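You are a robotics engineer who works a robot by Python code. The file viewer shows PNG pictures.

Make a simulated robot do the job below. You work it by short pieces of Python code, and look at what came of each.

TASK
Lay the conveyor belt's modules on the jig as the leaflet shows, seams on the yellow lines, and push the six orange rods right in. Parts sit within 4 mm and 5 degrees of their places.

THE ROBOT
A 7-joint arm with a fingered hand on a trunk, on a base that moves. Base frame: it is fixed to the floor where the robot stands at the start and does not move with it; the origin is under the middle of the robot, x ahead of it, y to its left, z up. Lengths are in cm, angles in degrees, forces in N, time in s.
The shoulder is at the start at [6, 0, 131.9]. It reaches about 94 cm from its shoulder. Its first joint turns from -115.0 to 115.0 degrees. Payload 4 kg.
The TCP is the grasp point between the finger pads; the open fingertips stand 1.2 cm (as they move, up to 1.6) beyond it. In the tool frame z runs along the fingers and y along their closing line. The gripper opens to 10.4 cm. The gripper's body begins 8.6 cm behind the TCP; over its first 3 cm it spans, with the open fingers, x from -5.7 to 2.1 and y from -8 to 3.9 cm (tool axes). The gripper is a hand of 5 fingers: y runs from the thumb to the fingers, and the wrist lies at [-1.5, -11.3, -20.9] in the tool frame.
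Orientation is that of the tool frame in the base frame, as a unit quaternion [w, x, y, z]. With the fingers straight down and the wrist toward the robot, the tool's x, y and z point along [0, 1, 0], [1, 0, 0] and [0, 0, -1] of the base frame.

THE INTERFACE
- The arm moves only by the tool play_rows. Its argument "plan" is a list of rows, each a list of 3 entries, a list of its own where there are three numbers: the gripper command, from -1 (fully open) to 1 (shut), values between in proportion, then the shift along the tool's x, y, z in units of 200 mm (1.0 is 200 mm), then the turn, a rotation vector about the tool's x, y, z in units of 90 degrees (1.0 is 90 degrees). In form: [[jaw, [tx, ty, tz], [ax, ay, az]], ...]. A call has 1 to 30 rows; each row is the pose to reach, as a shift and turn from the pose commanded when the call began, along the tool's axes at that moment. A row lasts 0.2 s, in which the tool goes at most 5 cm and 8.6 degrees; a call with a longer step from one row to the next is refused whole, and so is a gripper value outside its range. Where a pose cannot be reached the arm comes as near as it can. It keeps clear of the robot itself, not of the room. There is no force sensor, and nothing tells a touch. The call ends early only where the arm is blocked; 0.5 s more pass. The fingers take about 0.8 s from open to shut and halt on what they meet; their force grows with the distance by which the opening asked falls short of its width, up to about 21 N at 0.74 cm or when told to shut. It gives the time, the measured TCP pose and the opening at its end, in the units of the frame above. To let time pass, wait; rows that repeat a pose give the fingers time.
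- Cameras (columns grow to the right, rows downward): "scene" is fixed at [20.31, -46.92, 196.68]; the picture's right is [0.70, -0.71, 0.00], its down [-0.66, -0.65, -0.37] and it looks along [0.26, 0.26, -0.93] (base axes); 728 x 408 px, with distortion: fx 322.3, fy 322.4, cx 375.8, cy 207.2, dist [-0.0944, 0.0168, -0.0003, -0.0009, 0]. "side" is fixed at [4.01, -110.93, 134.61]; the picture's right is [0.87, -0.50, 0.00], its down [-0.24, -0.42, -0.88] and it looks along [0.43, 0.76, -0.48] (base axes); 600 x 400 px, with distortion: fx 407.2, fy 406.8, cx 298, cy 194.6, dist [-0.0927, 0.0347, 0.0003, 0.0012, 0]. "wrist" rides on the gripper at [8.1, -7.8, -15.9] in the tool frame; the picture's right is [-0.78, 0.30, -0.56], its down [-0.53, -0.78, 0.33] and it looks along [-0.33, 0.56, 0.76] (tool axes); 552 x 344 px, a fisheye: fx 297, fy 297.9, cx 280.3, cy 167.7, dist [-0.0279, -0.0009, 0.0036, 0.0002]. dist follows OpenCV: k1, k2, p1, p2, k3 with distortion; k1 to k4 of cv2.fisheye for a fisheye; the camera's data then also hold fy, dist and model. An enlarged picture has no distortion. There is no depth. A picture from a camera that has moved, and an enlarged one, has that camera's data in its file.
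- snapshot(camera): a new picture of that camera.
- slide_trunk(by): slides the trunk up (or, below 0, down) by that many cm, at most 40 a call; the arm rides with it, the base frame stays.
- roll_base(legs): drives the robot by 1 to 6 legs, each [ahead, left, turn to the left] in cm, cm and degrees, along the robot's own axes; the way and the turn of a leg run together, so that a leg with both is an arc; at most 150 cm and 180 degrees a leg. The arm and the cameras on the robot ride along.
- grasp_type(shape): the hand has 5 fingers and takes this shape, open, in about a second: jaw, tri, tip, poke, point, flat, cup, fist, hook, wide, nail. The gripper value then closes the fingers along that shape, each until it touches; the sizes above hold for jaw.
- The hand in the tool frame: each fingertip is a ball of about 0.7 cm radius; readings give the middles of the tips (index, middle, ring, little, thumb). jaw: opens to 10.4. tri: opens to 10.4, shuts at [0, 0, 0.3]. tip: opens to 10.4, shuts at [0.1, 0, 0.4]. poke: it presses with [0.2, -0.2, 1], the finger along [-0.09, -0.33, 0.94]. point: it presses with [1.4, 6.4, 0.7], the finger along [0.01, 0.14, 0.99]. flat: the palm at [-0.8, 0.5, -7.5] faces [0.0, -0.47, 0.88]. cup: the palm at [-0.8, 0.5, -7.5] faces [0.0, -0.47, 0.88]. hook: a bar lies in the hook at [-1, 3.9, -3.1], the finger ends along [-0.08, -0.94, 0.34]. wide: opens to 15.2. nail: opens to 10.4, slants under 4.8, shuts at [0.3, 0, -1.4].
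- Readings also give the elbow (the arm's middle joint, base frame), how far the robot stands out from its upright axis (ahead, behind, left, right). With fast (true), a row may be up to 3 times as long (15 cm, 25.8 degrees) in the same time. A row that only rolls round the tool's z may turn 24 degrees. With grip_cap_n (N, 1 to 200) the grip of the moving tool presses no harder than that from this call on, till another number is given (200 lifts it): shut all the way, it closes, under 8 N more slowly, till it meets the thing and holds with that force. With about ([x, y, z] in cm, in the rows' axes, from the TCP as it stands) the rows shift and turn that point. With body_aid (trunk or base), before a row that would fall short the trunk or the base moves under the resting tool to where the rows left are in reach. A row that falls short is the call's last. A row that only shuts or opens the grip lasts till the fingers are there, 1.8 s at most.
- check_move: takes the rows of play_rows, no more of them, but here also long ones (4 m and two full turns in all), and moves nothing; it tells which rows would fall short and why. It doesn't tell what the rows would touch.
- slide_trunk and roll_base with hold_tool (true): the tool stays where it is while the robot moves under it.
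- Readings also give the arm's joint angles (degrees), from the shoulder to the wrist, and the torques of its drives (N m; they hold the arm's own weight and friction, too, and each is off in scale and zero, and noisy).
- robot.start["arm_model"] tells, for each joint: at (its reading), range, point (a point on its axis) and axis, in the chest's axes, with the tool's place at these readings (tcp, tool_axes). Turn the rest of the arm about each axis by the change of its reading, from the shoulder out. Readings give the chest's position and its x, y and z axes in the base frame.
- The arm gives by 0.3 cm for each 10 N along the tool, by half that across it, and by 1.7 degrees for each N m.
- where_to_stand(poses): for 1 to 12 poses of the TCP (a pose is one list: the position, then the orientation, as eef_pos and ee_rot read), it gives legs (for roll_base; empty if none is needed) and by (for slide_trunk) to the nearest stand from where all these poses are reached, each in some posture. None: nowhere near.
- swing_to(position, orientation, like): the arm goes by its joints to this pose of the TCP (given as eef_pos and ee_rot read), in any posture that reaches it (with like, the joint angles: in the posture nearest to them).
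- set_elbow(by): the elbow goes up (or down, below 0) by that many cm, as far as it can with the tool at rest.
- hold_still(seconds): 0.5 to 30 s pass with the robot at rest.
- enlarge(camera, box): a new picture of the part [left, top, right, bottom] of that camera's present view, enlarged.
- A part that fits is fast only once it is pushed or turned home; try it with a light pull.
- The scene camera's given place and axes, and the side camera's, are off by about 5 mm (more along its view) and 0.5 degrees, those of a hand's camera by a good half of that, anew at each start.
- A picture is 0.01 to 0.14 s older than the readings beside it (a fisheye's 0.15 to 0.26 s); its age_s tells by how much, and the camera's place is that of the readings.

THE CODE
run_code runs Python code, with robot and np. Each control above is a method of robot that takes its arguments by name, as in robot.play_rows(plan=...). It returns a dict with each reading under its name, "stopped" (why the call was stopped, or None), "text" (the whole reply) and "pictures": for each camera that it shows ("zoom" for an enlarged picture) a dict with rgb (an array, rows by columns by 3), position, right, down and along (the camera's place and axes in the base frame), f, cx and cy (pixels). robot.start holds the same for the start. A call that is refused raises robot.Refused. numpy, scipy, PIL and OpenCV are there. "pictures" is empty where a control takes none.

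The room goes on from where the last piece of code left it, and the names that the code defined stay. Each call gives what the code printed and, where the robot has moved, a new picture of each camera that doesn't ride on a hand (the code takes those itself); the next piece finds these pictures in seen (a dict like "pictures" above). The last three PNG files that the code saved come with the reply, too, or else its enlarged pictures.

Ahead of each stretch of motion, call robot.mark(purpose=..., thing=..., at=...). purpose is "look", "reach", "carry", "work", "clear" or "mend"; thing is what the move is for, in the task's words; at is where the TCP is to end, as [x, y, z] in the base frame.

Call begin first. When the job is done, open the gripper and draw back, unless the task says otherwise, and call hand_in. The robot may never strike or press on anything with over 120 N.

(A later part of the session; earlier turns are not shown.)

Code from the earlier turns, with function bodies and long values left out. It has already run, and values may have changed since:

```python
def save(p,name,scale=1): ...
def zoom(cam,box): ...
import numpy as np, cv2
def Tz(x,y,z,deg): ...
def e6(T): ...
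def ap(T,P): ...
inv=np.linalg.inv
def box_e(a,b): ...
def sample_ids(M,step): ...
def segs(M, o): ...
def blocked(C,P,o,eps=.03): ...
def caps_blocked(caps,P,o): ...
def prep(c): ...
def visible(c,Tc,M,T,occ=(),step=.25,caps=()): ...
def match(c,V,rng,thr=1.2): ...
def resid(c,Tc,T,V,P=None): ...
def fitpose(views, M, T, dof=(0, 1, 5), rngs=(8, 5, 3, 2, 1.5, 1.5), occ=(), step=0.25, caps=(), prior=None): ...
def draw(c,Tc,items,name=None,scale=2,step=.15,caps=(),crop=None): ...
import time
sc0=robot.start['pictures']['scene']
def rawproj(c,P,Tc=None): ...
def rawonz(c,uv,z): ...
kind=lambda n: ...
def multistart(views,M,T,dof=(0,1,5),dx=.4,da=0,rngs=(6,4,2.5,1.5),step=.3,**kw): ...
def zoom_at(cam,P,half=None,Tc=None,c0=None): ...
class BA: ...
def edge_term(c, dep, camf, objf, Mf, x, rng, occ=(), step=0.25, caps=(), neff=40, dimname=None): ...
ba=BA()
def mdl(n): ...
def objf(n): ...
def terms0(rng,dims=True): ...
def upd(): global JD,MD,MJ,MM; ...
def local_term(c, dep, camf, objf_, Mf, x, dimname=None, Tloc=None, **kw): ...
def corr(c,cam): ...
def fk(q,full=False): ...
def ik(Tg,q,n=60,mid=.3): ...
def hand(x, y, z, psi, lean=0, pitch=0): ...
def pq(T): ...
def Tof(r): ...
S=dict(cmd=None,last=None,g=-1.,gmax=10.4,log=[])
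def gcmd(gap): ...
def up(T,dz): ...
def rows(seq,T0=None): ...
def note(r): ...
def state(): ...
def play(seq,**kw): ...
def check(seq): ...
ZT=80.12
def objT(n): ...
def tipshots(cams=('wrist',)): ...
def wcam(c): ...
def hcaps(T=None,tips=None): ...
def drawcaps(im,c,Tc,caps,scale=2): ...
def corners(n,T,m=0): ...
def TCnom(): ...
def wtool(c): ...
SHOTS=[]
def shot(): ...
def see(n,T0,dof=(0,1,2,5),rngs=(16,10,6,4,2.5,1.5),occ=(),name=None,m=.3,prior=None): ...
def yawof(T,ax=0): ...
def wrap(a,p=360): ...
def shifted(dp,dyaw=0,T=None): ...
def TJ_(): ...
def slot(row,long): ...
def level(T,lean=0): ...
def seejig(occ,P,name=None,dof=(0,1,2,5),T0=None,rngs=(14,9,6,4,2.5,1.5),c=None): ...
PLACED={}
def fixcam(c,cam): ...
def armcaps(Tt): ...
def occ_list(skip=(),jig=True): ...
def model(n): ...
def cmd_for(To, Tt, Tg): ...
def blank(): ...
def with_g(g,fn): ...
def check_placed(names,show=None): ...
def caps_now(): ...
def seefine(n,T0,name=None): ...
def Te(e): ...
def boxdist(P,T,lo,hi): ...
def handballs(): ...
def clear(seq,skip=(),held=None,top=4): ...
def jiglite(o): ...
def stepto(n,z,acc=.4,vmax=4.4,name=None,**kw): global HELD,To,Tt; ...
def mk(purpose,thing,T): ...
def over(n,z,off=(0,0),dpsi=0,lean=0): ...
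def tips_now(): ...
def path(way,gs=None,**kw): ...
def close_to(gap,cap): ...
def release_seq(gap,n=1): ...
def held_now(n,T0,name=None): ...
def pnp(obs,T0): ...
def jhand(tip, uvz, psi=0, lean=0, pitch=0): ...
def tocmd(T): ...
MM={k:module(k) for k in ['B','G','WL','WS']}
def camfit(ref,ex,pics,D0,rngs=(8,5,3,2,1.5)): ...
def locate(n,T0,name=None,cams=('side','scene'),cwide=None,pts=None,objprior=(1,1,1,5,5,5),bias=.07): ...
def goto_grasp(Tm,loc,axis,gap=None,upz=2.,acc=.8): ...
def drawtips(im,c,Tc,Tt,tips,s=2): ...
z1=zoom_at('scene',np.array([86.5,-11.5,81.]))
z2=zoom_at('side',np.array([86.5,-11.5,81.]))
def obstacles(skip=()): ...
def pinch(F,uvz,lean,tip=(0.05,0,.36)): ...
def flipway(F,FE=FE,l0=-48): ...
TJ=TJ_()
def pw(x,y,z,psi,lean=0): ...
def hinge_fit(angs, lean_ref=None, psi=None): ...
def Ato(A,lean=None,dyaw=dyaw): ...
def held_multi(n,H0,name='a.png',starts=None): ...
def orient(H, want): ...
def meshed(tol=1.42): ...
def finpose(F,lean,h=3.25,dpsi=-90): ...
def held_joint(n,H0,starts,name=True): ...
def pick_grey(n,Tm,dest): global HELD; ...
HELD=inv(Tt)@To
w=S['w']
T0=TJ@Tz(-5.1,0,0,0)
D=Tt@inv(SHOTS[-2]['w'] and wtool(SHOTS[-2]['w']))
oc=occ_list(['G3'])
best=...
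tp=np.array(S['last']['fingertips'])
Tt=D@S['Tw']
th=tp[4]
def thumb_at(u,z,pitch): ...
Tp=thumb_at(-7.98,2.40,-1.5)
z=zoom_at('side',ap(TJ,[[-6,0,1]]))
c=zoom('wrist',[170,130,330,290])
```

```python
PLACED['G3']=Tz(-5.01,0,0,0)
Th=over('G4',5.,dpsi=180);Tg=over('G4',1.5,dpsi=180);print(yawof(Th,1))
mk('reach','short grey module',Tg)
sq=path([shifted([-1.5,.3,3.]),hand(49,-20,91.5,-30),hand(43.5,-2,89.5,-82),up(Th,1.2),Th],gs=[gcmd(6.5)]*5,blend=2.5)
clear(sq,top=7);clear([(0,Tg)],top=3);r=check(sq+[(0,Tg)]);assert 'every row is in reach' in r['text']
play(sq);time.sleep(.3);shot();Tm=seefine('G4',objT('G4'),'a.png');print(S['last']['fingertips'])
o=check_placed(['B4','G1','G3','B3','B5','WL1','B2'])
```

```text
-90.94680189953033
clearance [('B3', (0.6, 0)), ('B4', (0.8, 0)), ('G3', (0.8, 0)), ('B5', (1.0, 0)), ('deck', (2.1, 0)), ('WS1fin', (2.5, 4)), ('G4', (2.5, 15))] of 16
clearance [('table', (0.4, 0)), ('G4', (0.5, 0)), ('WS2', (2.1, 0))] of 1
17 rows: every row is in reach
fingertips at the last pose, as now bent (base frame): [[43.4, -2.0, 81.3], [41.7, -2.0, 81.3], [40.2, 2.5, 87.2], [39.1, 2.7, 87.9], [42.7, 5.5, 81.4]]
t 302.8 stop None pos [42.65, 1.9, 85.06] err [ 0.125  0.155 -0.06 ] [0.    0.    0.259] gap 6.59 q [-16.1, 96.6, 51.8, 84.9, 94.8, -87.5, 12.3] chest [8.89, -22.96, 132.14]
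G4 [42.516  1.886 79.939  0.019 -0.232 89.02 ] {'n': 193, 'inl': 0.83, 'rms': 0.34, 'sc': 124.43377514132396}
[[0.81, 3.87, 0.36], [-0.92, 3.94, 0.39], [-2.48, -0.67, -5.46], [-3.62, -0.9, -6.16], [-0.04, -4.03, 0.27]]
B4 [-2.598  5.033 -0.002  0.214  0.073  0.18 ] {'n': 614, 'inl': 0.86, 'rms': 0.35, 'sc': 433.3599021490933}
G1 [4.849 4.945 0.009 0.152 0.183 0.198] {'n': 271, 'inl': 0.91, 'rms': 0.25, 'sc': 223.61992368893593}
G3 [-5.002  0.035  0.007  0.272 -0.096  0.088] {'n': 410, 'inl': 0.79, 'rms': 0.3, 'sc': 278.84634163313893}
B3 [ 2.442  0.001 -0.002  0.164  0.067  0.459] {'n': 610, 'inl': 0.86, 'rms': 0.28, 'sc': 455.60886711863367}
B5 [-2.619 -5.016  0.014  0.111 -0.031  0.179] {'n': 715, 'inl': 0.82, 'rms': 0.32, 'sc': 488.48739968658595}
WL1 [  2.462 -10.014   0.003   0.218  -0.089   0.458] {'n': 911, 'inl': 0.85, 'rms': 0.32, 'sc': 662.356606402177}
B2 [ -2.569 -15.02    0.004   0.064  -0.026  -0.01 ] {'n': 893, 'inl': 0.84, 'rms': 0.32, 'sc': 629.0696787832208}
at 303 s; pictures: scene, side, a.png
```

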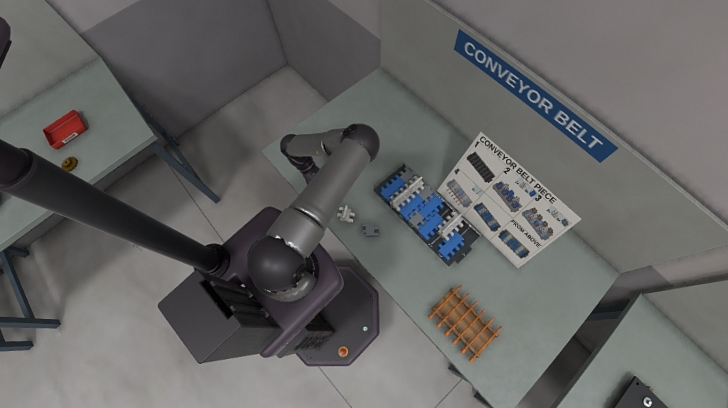

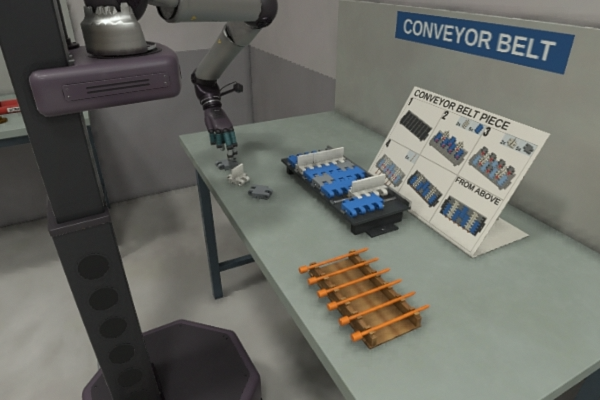

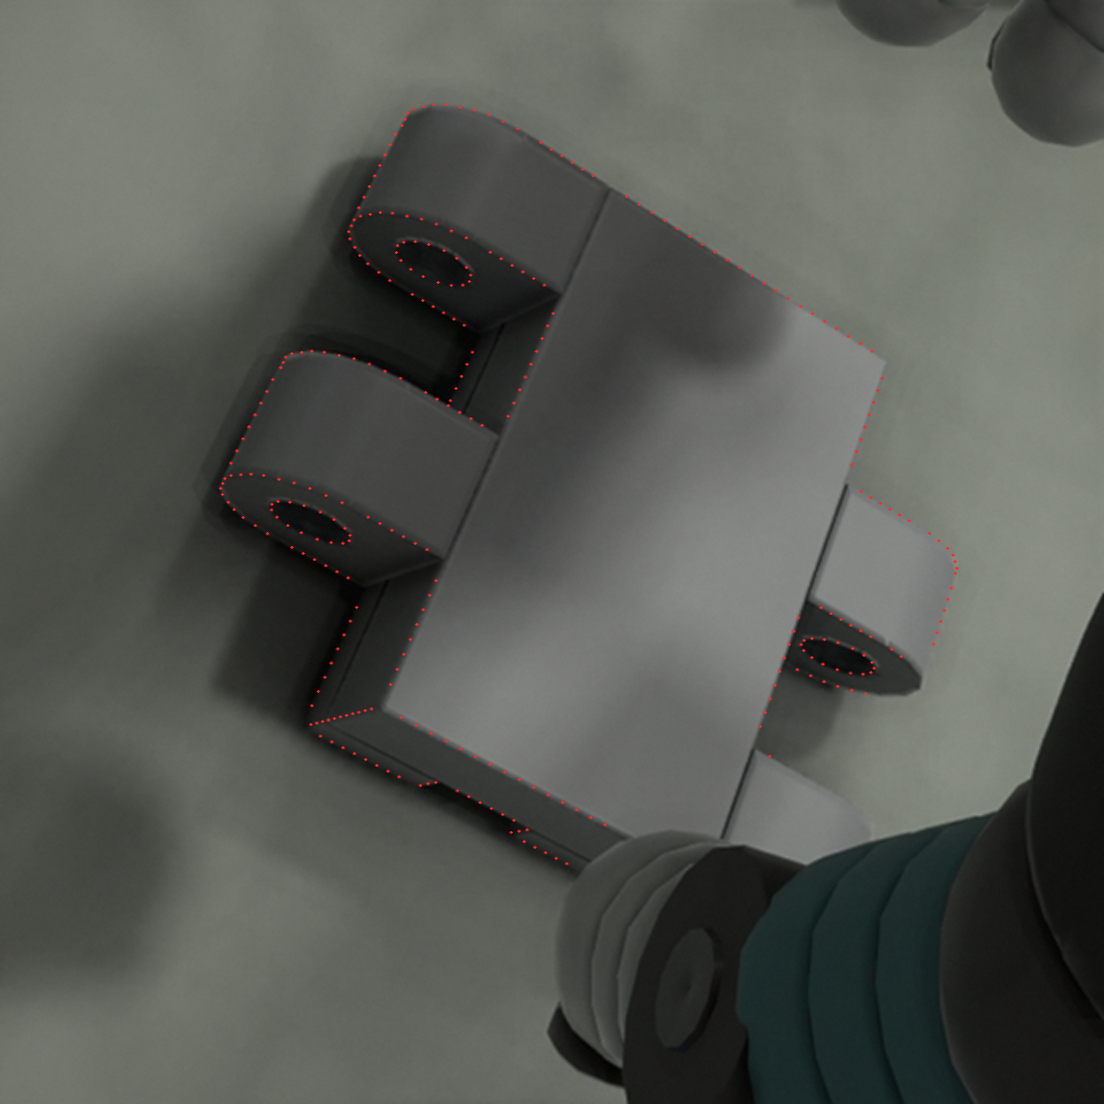

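```python
for n,T in o.items(): PLACED[n]=Tz(T[0,3],T[1,3],0,yawof(T))
tgt=TJ@Tz(4.95,-4.99,0,0);pick_grey('G4',Tm,tgt)
Tend=up(tgt,2.05)@inv(HELD);Tend[:3,3]+=[-.1,.12,0];P=Tend[:3,3]
sq=path([hand(43,1,88.3,-86),hand(53,-17,92.8,-45),hand(P[0]-2,P[1]+2.5,92.4,-6),up(Tend,1.),Tend],vmax=2.6,wmax=5.5,acc=.4,blend=2.5);clear(sq,skip=['G4'],held=('G4',HELD),top=9);r=check(sq)
play(sq);time.sleep(.3);shot();HELD=held_multi('G4',HELD,None);To,Tt=locate('G4',S['Tw']@HELD,name='a.png')
```

```text
step [-0.273  0.058 -3.61 ] -0.27993253236667215
t 304.2 stop None pos [42.36, 1.66, 81.52] err [ 0.108 -0.144  0.01 ] [-0.115  0.001  0.081] gap 6.59 q [-17.8, 100.7, 50.0, 80.3, 93.4, -85.2, 11.7] chest [8.88, -22.95, 132.14]
t 305.7 stop None pos [42.35, 1.67, 81.48] err [ 0.098 -0.134 -0.03 ] [-0.115  0.001  0.081] gap 4.51 q [-17.8, 100.8, 50.0, 80.2, 93.4, -85.2, 11.7] chest [8.88, -22.95, 132.14]
[[0.88, 2.68, 0.41], [-0.96, 2.67, 0.39], [-2.5, -0.73, -5.6], [-3.62, -0.9, -6.16], [-0.06, -3.47, 0.27]]
{'n': 148, 'inl': 0.86, 'rms': 0.3, 'sc': 104.83371712804814} in tool [   0.029   -0.346    1.495 -179.788    0.145  -90.408]
t 307.2 stop None pos [42.42, 1.77, 82.98] err [ 0.168 -0.034 -0.03 ] [-0.115  0.001  0.081] gap 4.29 q [-17.1, 99.0, 50.5, 82.4, 94.1, -86.0, 12.2] chest [8.88, -22.96, 132.14]
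{'n': 143, 'inl': 0.79, 'rms': 0.29, 'sc': 96.1610560596755} in tool [  0.052  -0.284   1.457 179.846   0.045 -90.051]
clearance [('WL1', (0.5, 26)), ('B3', (0.5, 26)), ('B5', (0.5, 26)), ('fence', (0.8, 26)), ('table', (1.6, 0)), ('WL1fin', (1.8, 24)), ('deck', (2.0, 26)), ('WS1fin', (2.0, 16)), ('WL2fin', (2.1, 15))] of 27
27 rows: every row is in reach
fingertips at the last pose, as now bent (base frame): [[70.2, -35.4, 87.7], [70.2, -37.0, 87.7], [66.9, -38.5, 94.6], [66.7, -39.7, 95.1], [64.2, -35.9, 87.8]]
t 313.7 stop None pos [67.47, -35.96, 88.06] err [ 0.098  0.088 -0.035] [-0.158  0.369 -0.148] gap 0.0 q [37.4, 75.5, 24.0, 91.5, 12.0, -18.4, -46.8] chest [9.03, -23.13, 131.71]
{'n': 185, 'inl': 0.23, 'rms': 0.36, 'sc': 28.555053742758403} in tool [ -0.201  -0.663   1.452 174.682   2.339  89.484]
 wrist [  4.641  -5.343   2.429  -6.557 -14.026   1.382] 0.27 cam [ 0.067 -0.172  0.038 -0.02  -0.133  0.044] 0.79 
 fixed [  4.398  -5.059   2.532  -6.524 -13.911   1.356] 139 0.36 [('held', 206, 0.28), ('side', 129, 0.23)]
  G4 in jig [  4.646  -5.368   2.392  -6.935 -14.183   1.299] | in tool [ -0.272  -0.663   1.203 173.372  14.361  88.546] | tool-cmd [ 0.178 -0.179  0.084] tips [[0.74, 0.31, 0.49], [-0.91, 0.15, 0.33], [-2.46, -0.4, -6.57], [-3.72, -0.59, -7.07], [-0.09, -0.46, 0.2]]
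at 314 s; pictures: scene, side, a.png
```

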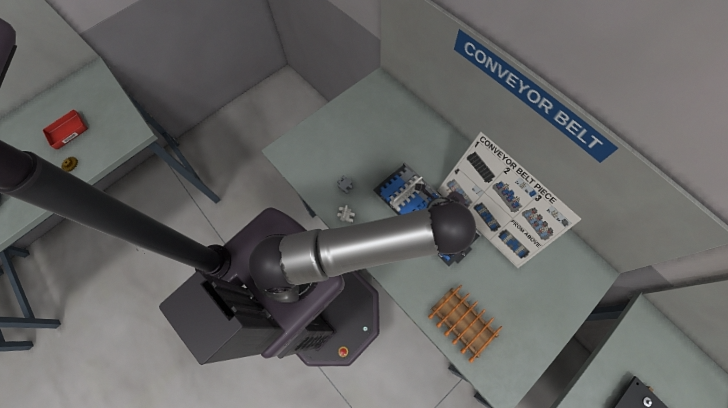

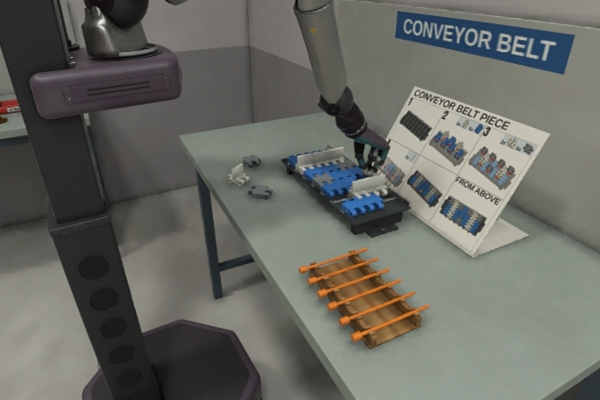

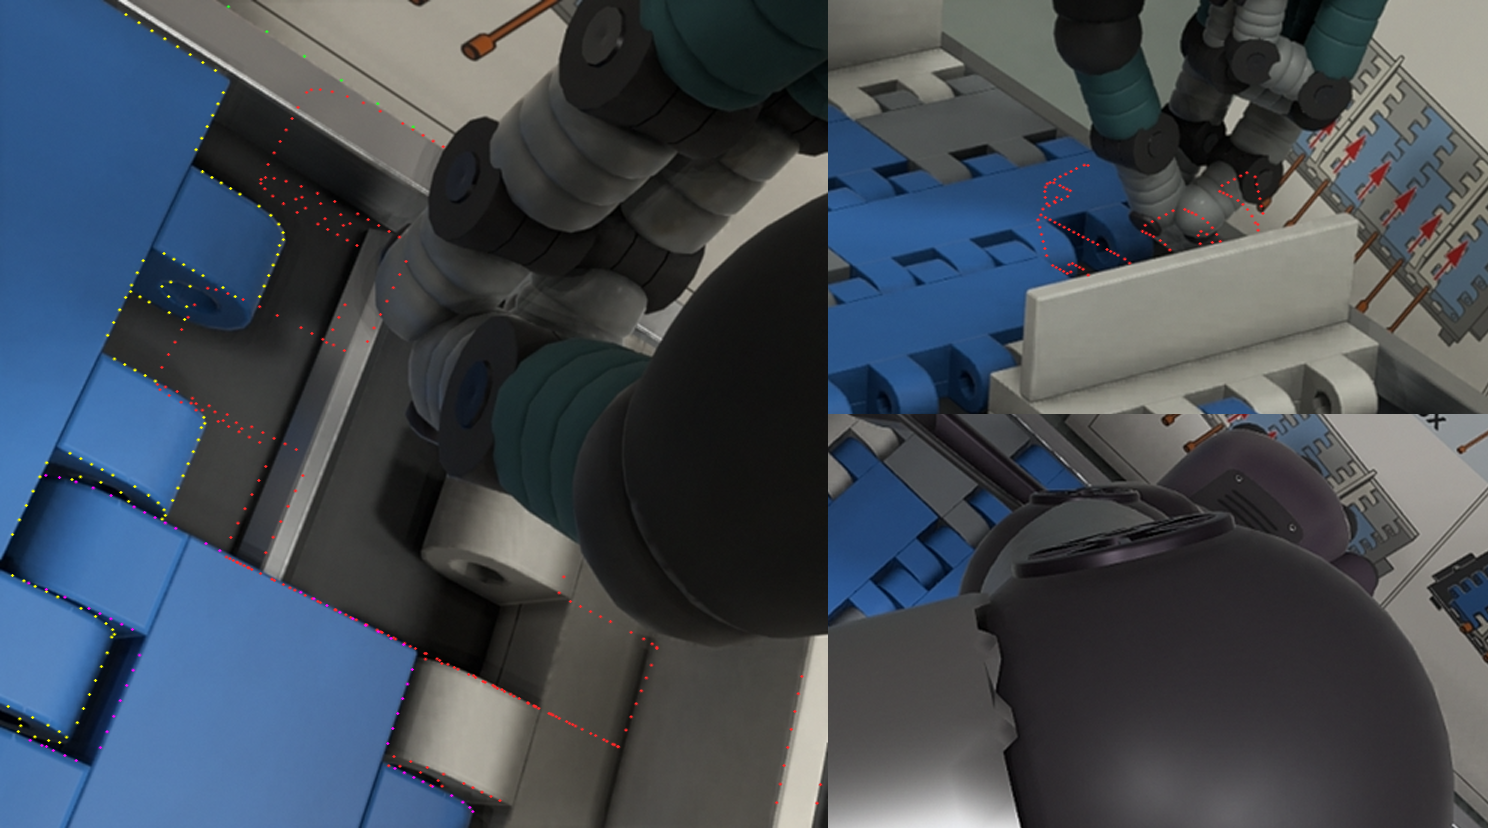

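```python
sc=robot.snapshot(camera='scene')['pictures']['scene']
P=rawonz(sc0,np.array([[345,184.]]),81.2) if True else None;print(P)
P=np.array(P).reshape(-1)[:3]
z1=zoom_at('scene',np.array([P,[41.7,-9.1,82]]));z2=zoom_at('side',np.array([P,[41.7,-9.1,82]]));save(z1,'a.png',1.5);save(z2,'b.png',1.5)
```

```text
Traceback (most recent call last):
  File "code146", line 3, in <module>
    P=rawonz(sc0,np.array([[345,184.]]),81.2) if True else None;print(P)
      ~~~~~~^^^^^^^^^^^^^^^^^^^^^^^^^^^^^^^^^
  File "code11", line 12, in rawonz
    p=cv2.undistortPoints(np.array([[uv]],float),K,np.array(c['dist'],float)).ravel()
      ~~~~~~~~~~~~~~~~~~~^^^^^^^^^^^^^^^^^^^^^^^^^^^^^^^^^^^^^^^^^^^^^^^^^^^^
cv2.error: OpenCV(4.12.0) /io/opencv/modules/core/src/matrix_transform.cpp:181: error: (-215:Assertion failed) _src.dims() <= 2 && esz <= 32 in function 'transpose'
at 314 s; pictures: none, as the robot has not moved
```

```python
P=np.array(rawonz(sc0,(345,184),81.2));print(P)
z1=zoom_at('scene',np.array([P,[41.7,-9.1,82]]));z2=zoom_at('side',np.array([P,[41.7,-9.1,82]]));save(z1,'a.png',1.5);save(z2,'b.png',1.5)
```

```text
[51.093  0.709 81.2  ]
at 314 s; pictures: a.png, b.png
```

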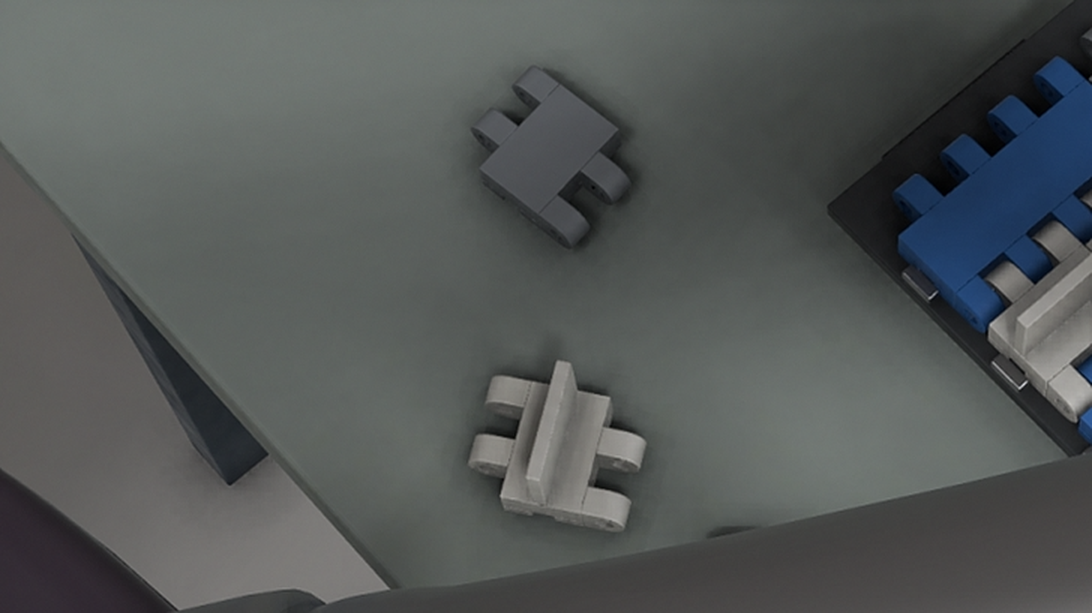

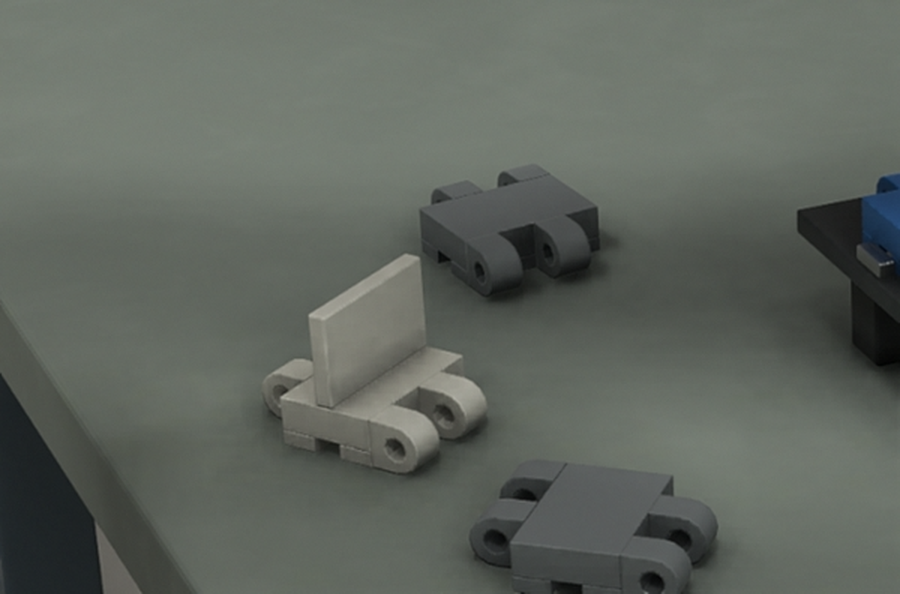

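```python
vs=[(z1,fixcam(z1,'scene')),(z2,fixcam(z2,'side'))];best=None
for dx in(-.5,0,.5):
  for dy in(-.5,0,.5):
    for a in(-3,5,13):
        T,i=fitpose(vs,MM['G'],Tz(51.1+dx,.7+dy,ZT,a),dof=(0,1,5),rngs=(14,9,6,4,2.5,1.5))
        if best is None or i['sc']>best[1]['sc']:best=(T,i)
print(e6(best[0]),best[1]);ba.x['G4']=np.array([*best[0][:2,3],yawof(best[0])])
T,i=fitpose(vs,MM['WS'],objT('WS2'),dof=(0,1,5));print('WS2',e6(T),e6(objT('WS2')),i)
Th=over('G4',5.);Tg=over('G4',1.45);print(yawof(Th,1))
mk('mend','short grey module that slipped',Tg)
sq=path([shifted([-.5,.5,3.5]),hand(60,-21,93,0),hand(52.5,-3,90,3),up(Th,1.2),Th],gs=[S['g']]+[gcmd(6.5)]*4,blend=2.5)
clear(sq,top=7);r=check(sq+[(0,Tg)]);assert 'every row is in reach' in r['text'] and best[1]['inl']>.75
play(sq);time.sleep(.3);shot();Tm=seefine('G4',objT('G4'),'a.png');print(S['last']['fingertips'])
```

```text
[50.359  0.291 80.12   0.     0.     4.418] {'n': 470, 'inl': 0.89, 'rms': 0.27, 'sc': 345.6941441594296}
WS2 [41.719 -9.156 80.123  0.     0.    31.994] [41.74  -9.126 80.123  0.     0.    32.075] {'n': 587, 'inl': 0.79, 'rms': 0.36, 'sc': 378.6492526204677}
4.418429451346952
clearance [('B3', (1.5, 0)), ('WL1', (1.7, 0)), ('G4', (2.2, 13)), ('fence', (2.5, 0)), ('WL2fin', (2.5, 5)), ('B5', (2.5, 0)), ('WS1fin', (2.6, 5))] of 14
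15 rows: every row is in reach
fingertips at the last pose, as now bent (base frame): [[50.7, 1.1, 81.2], [50.8, -0.6, 81.3], [50.3, -2.3, 88.2], [50.2, -3.5, 88.7], [50.0, 0.2, 81.4]]
t 317.6 stop None pos [50.58, 0.34, 85.22] err [0.221 0.049 0.1  ] [-0.33   0.149  0.117] gap 6.37 q [-4.6, 85.5, 35.0, 108.3, 33.8, -61.1, -38.7] chest [8.95, -22.95, 131.5]
G4 [50.411  0.315 79.987 -0.002  0.085  4.572] {'n': 199, 'inl': 0.86, 'rms': 0.33, 'sc': 127.94743909697836}
[[0.87, 3.88, 0.36], [-0.89, 3.91, 0.45], [-2.48, -0.71, -5.51], [-3.68, -0.84, -6.19], [0.04, -4.05, 0.28]]
at 318 s; pictures: scene, side, a.png
```

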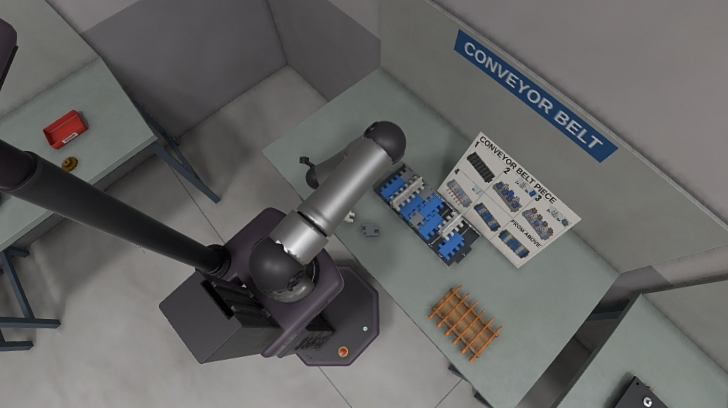

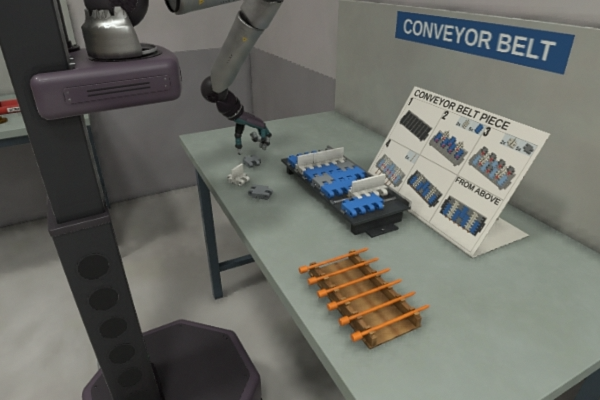

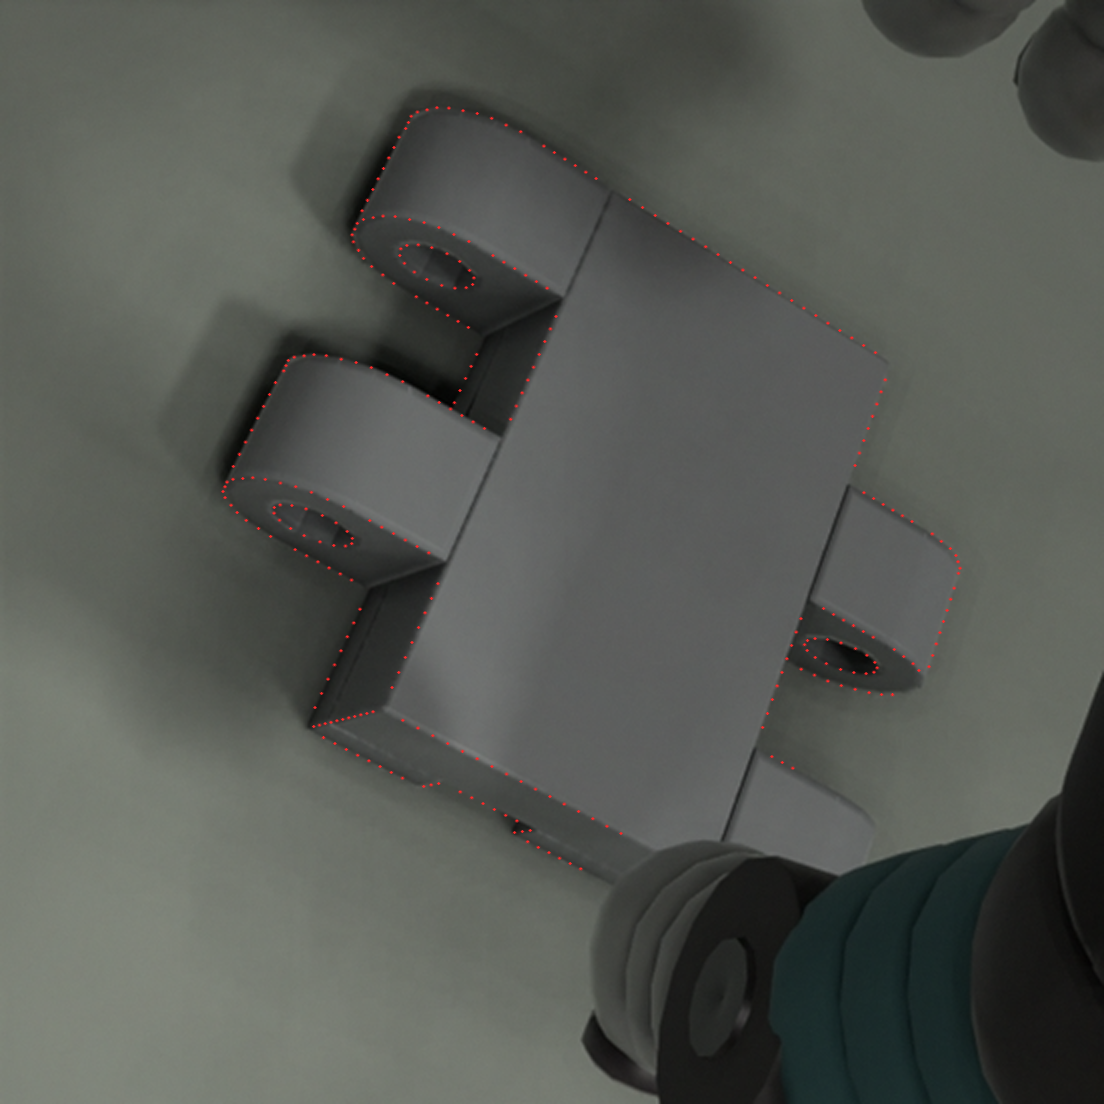

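```python
tgt=TJ@Tz(4.95,-4.99,0,0)
goto_grasp(Tm,[0,0,1.5],1);close_to(0,6);H0=held_now('G4',Tm)
mk('carry','short grey module',up(tgt,2.8))
sq=path([hand(50.2,-1,84,4),hand(48.6,-14,86.2,0),hand(49.5,-24,88.3,-3)],vmax=1.8,wmax=4,acc=.25,blend=2.5);clear(sq,skip=['G4'],held=('G4',H0),top=7)
play(sq);assert S['last']['finger_gap']>4
time.sleep(.3);shot();HELD=orient(held_multi('G4',H0),-3);print(S['last']['fingertips'])
Tend=up(tgt,2.05)@inv(HELD);Tend[:3,3]+=[-.17,.15,0];P=Tend[:3,3]
sq=path([hand(53.5,-31.5,89.2,-3.4),hand(P[0]-2,P[1]+1,89.1,-3.4),Tend],vmax=1.8,wmax=4,acc=.25,blend=2.5,vend=.15);clear(sq,skip=['G4'],held=('G4',HELD),top=9)
```

```text
step [-0.183  0.01  -3.592] 0.06911358517754707
t 319.0 stop None pos [50.38, 0.23, 81.68] err [ 0.204 -0.071  0.152] [-0.33   0.149  0.048] gap 6.37 q [-5.3, 91.1, 33.3, 103.8, 30.3, -61.0, -37.4] chest [8.97, -23.07, 131.54]
t 320.5 stop None pos [50.39, 0.23, 81.68] err [ 0.214 -0.071  0.152] [-0.246  0.071  0.048] gap 4.49 q [-5.3, 91.1, 33.3, 103.8, 30.3, -61.1, -37.4] chest [8.96, -23.08, 131.54]
[[0.98, 2.78, 0.39], [-0.78, 2.95, 0.45], [-2.44, -0.74, -5.95], [-3.5, -0.79, -6.54], [0.05, -3.18, 0.34]]
{'n': 148, 'inl': 0.67, 'rms': 0.31, 'sc': 81.00351281811058} in tool [   0.088   -0.085    1.54  -179.558   -0.379   89.433]
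clearance [('table', (0.0, 0)), ('WS2fin', (1.3, 8)), ('WS1fin', (1.9, 15)), ('WS2', (2.4, 8)), ('deck', (2.5, 9)), ('B4', (2.6, 21)), ('WS1', (2.7, 17))] of 22
t 325.4 stop None pos [49.64, -24.06, 88.37] err [ 0.14 -0.06  0.07] [ 0.162 -0.004 -0.079] gap 4.45 q [27.3, 75.2, 18.3, 124.6, 3.6, -53.6, -27.9] chest [8.99, -23.23, 132.0]
{'n': 148, 'inl': 0.83, 'rms': 0.36, 'sc': 96.85996816446568} in tool [   0.121   -0.11     1.559 -178.574    0.097   89.083]
[[0.98, 2.78, 0.39], [-0.8, 2.85, 0.43], [-2.53, -0.38, -6.58], [-3.73, -0.58, -7.0], [0.05, -3.18, 0.34]]
clearance [('WL1', (0.5, 22)), ('B3', (0.5, 22)), ('B5', (0.5, 22)), ('fence', (0.8, 22)), ('G3', (1.3, 6)), ('B4', (1.4, 6)), ('WL1fin', (1.8, 22)), ('deck', (2.0, 22)), ('WS1', (2.1, 5))] of 23
at 325 s; pictures: scene, side, a.png
```

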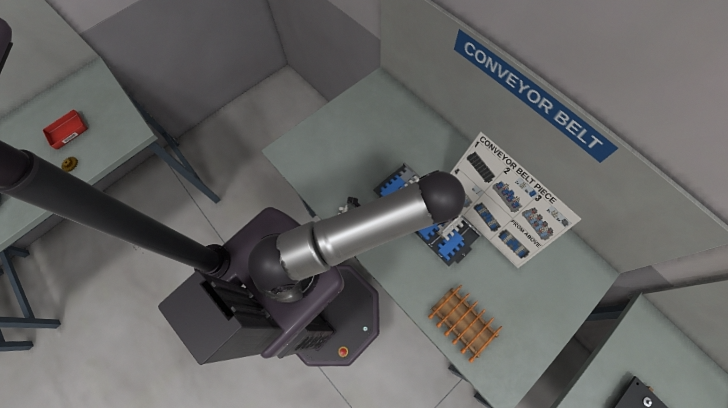

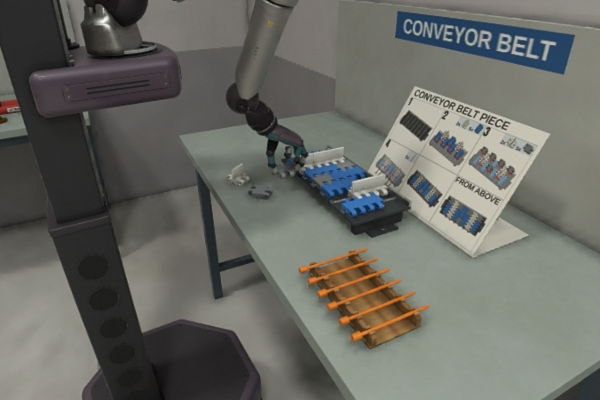

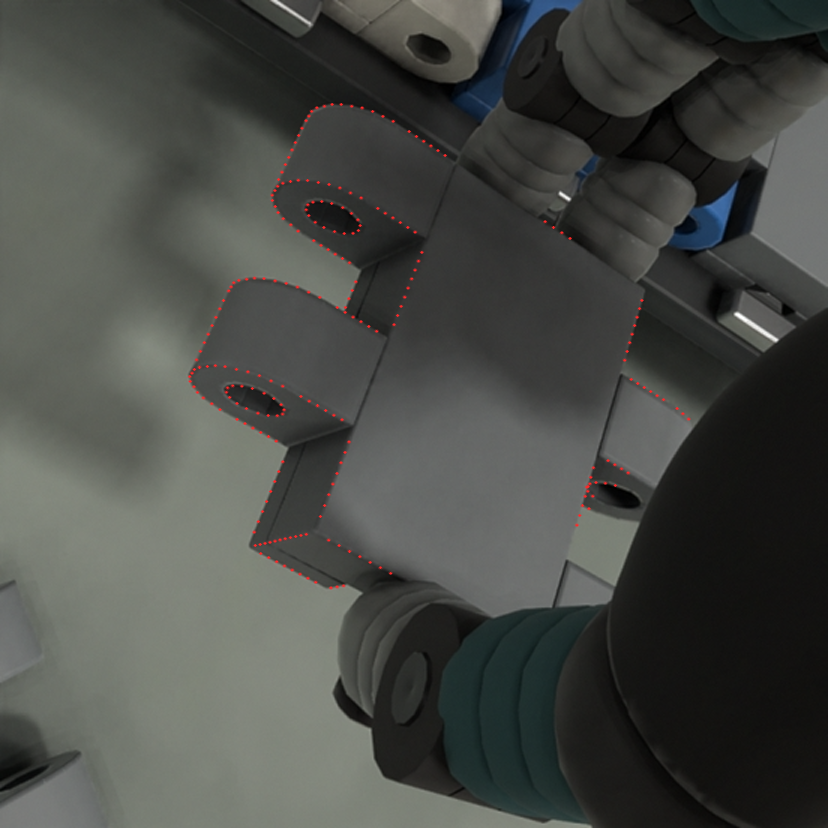

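```python
play(sq);assert S['last']['finger_gap']>4
time.sleep(.3);shot();HELD=held_multi('G4',HELD,None);To,Tt=locate('G4',S['Tw']@HELD,name='a.png')
```

```text
t 331.2 stop None pos [67.17, -36.11, 88.13] err [ 0.041 -0.067 -0.069] [-0.034  0.036 -0.012] gap 4.47 q [29.2, 72.7, 14.3, 92.5, 0.7, -19.5, -25.9] chest [8.95, -23.24, 131.67]
{'n': 148, 'inl': 0.89, 'rms': 0.26, 'sc': 111.06007136212358} in tool [  0.074  -0.121   1.534 179.042   0.205  89.753]
 wrist [ 4.993 -5.066  2.098 -2.408 -0.174 -0.795] 0.88 cam [-0.009 -0.145  0.06  -0.016 -0.109  0.007] 0.77 
 fixed [ 4.991 -4.876  2.137 -2.506 -0.226 -0.925] 122 0.82 [('held', 170, 0.88), ('side', 129, 0.78)]
  G4 in jig [ 4.945 -5.019  2.157 -2.403 -0.159 -0.812] | in tool [  0.093  -0.142   1.537 179.16    0.162  89.735] | tool-cmd [ 0.196 -0.15   0.084] tips [[0.98, 2.78, 0.39], [-0.86, 2.77, 0.41], [-2.53, -0.38, -6.58], [-3.73, -0.58, -7.0], [0.05, -3.18, 0.34]]
at 331 s; pictures: scene, side, a.png
```

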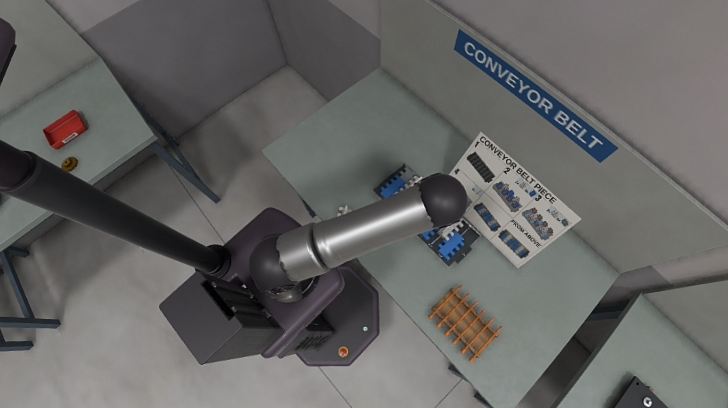

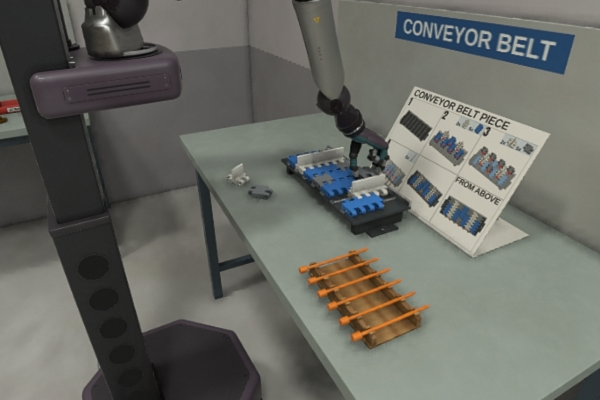

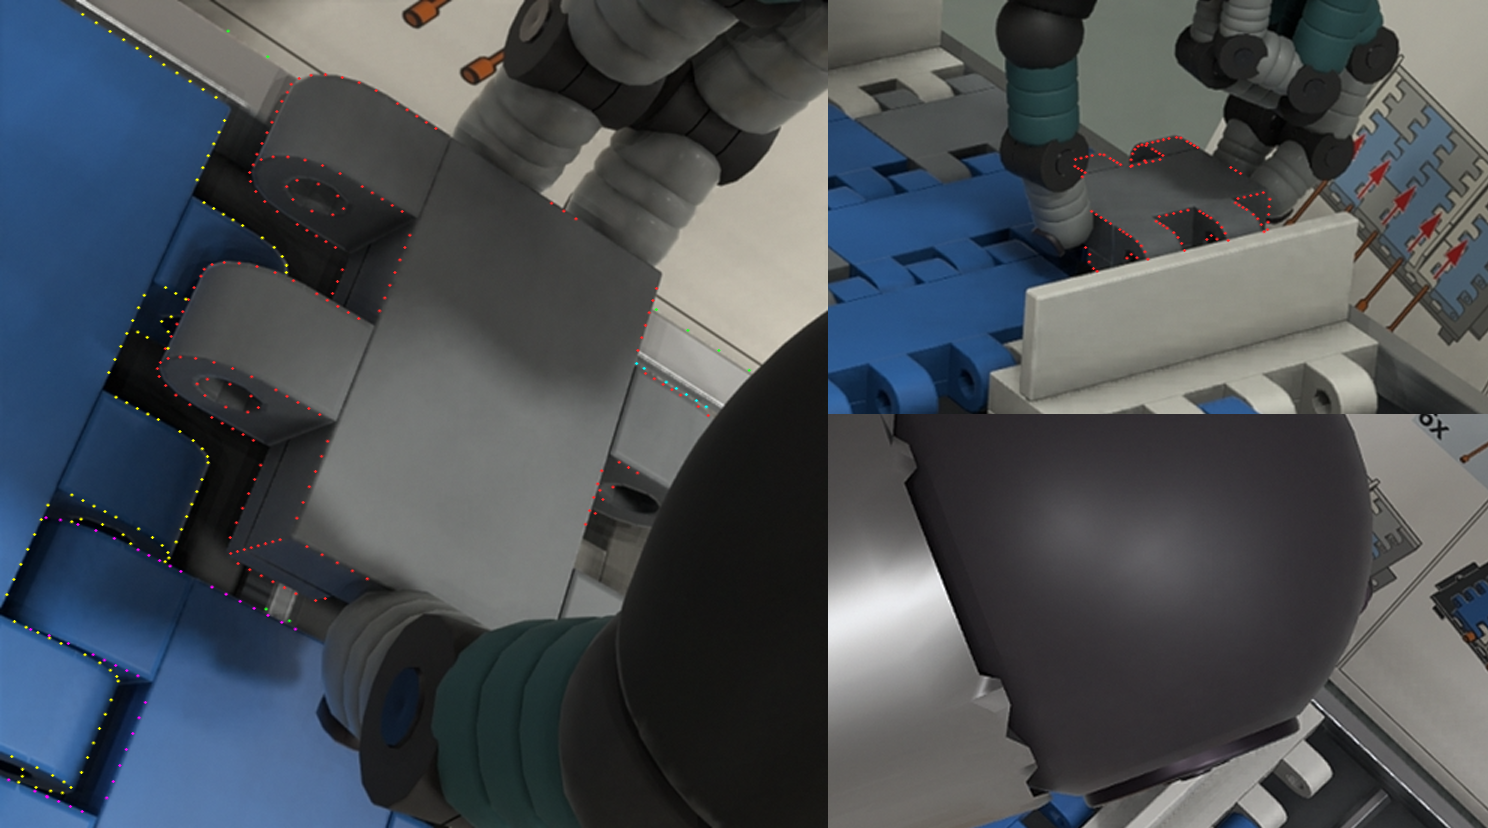

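```python
def finish_grey(n,cen,tolu=.07):
    global To,Tt,HELD,tgt
    tgt=TJ@Tz(cen[0],cen[1],0,0)
    stepto(n,1.68,acc=.2,vmax=.6,name='a.png')
    e=e6(inv(TJ)@To);assert abs(e[0]-cen[0])<.2 and abs(e[1]-cen[1])<.25 and abs(e[5])<2.5
    HELD=inv(Tt)@To
    play(path([cmd_for(To,Tt,up(tgt,1.62)),cmd_for(To,Tt,up(tgt,1.25))],acc=.12,vmax=.3,wmax=1.5,blend=.05))
    time.sleep(.3);shot();To,Tt=locate(n,S['Tw']@HELD,name='a.png');print(S['last']['joint torques'])
    if meshed(1.4):
        mk('clear','short grey module',up(S['cmd'],5))
        play([(gcmd(6.0),S['cmd'].copy())]);time.sleep(.3);shot();PLACED[n]=Tz(cen[0],cen[1],0,0)
        z=zoom('wrist',[170,130,330,290]);save(z,'b.png',1.5);z=zoom_at('side',ap(tgt,[[0,0,1]]));save(z,'c.png',1.5)
finish_grey('G4',(4.95,-4.99))
```

```text
t 332.9 stop None pos [67.35, -36.17, 87.79] err [ 0.214 -0.094  0.071] [0.159 0.267 0.23 ] gap 4.47 q [33.2, 74.4, 17.7, 91.0, -3.7, -17.0, -25.8] chest [8.94, -23.25, 131.67]
 wrist [ 4.897 -4.921  1.608 -0.123  0.145  0.317] 0.85 cam [-0.075 -0.019  0.118 -0.057 -0.052 -0.07 ] 0.74 
 fixed [ 4.965 -4.857  1.641  0.106  0.124  0.395] 94 0.89 [('held', 169, 0.85), ('side', 95, 0.87)]
  G4 in jig [ 4.909 -4.916  1.649 -0.     0.128  0.359] | in tool [  0.05   -0.077   1.561 179.041   0.307  89.701] | tool-cmd [ 0.106 -0.032  0.077] tips [[0.98, 2.78, 0.39], [-0.86, 2.77, 0.41], [-2.53, -0.38, -6.58], [-3.73, -0.58, -7.0], [0.05, -3.18, 0.34]]
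t 334.0 stop None pos [67.38, -36.26, 87.36] err [ 0.211 -0.107  0.04 ] [-0.331  0.092  0.017] gap 4.47 q [32.8, 75.0, 17.2, 90.7, -3.2, -17.9, -25.7] chest [8.95, -23.25, 131.67]
 wrist [ 5.052 -5.069  1.321 -0.372 -0.282 -0.178] 0.88 cam [-0.017 -0.05   0.208  0.045 -0.127 -0.098] 0.75 
 fixed [ 5.086 -4.971  1.263 -0.118 -0.096 -0.29 ] 81 0.8 [('held', 169, 0.88), ('side', 82, 0.73)]
  G4 in jig [ 5.04  -5.064  1.317 -0.286 -0.264 -0.16 ] | in tool [  0.051  -0.106   1.595 179.024   0.319  89.715] | tool-cmd [ 0.212 -0.107  0.178] tips [[0.98, 2.78, 0.39], [-0.86, 2.77, 0.41], [-2.53, -0.38, -6.58], [-3.73, -0.58, -7.0], [0.05, -3.18, 0.34]]
[-0.29, -21.17, 2.75, -3.27, 0.04, -0.91, -0.25]
meshed True
t 335.5 stop None pos [67.37, -36.25, 87.36] err [ 0.201 -0.097  0.04 ] [-0.331  0.092  0.017] gap 5.97 q [32.8, 75.0, 17.2, 90.7, -3.2, -17.9, -25.7] chest [8.94, -23.25, 131.67]
at 335 s; pictures: scene, side, a.png, b.png, c.png
```

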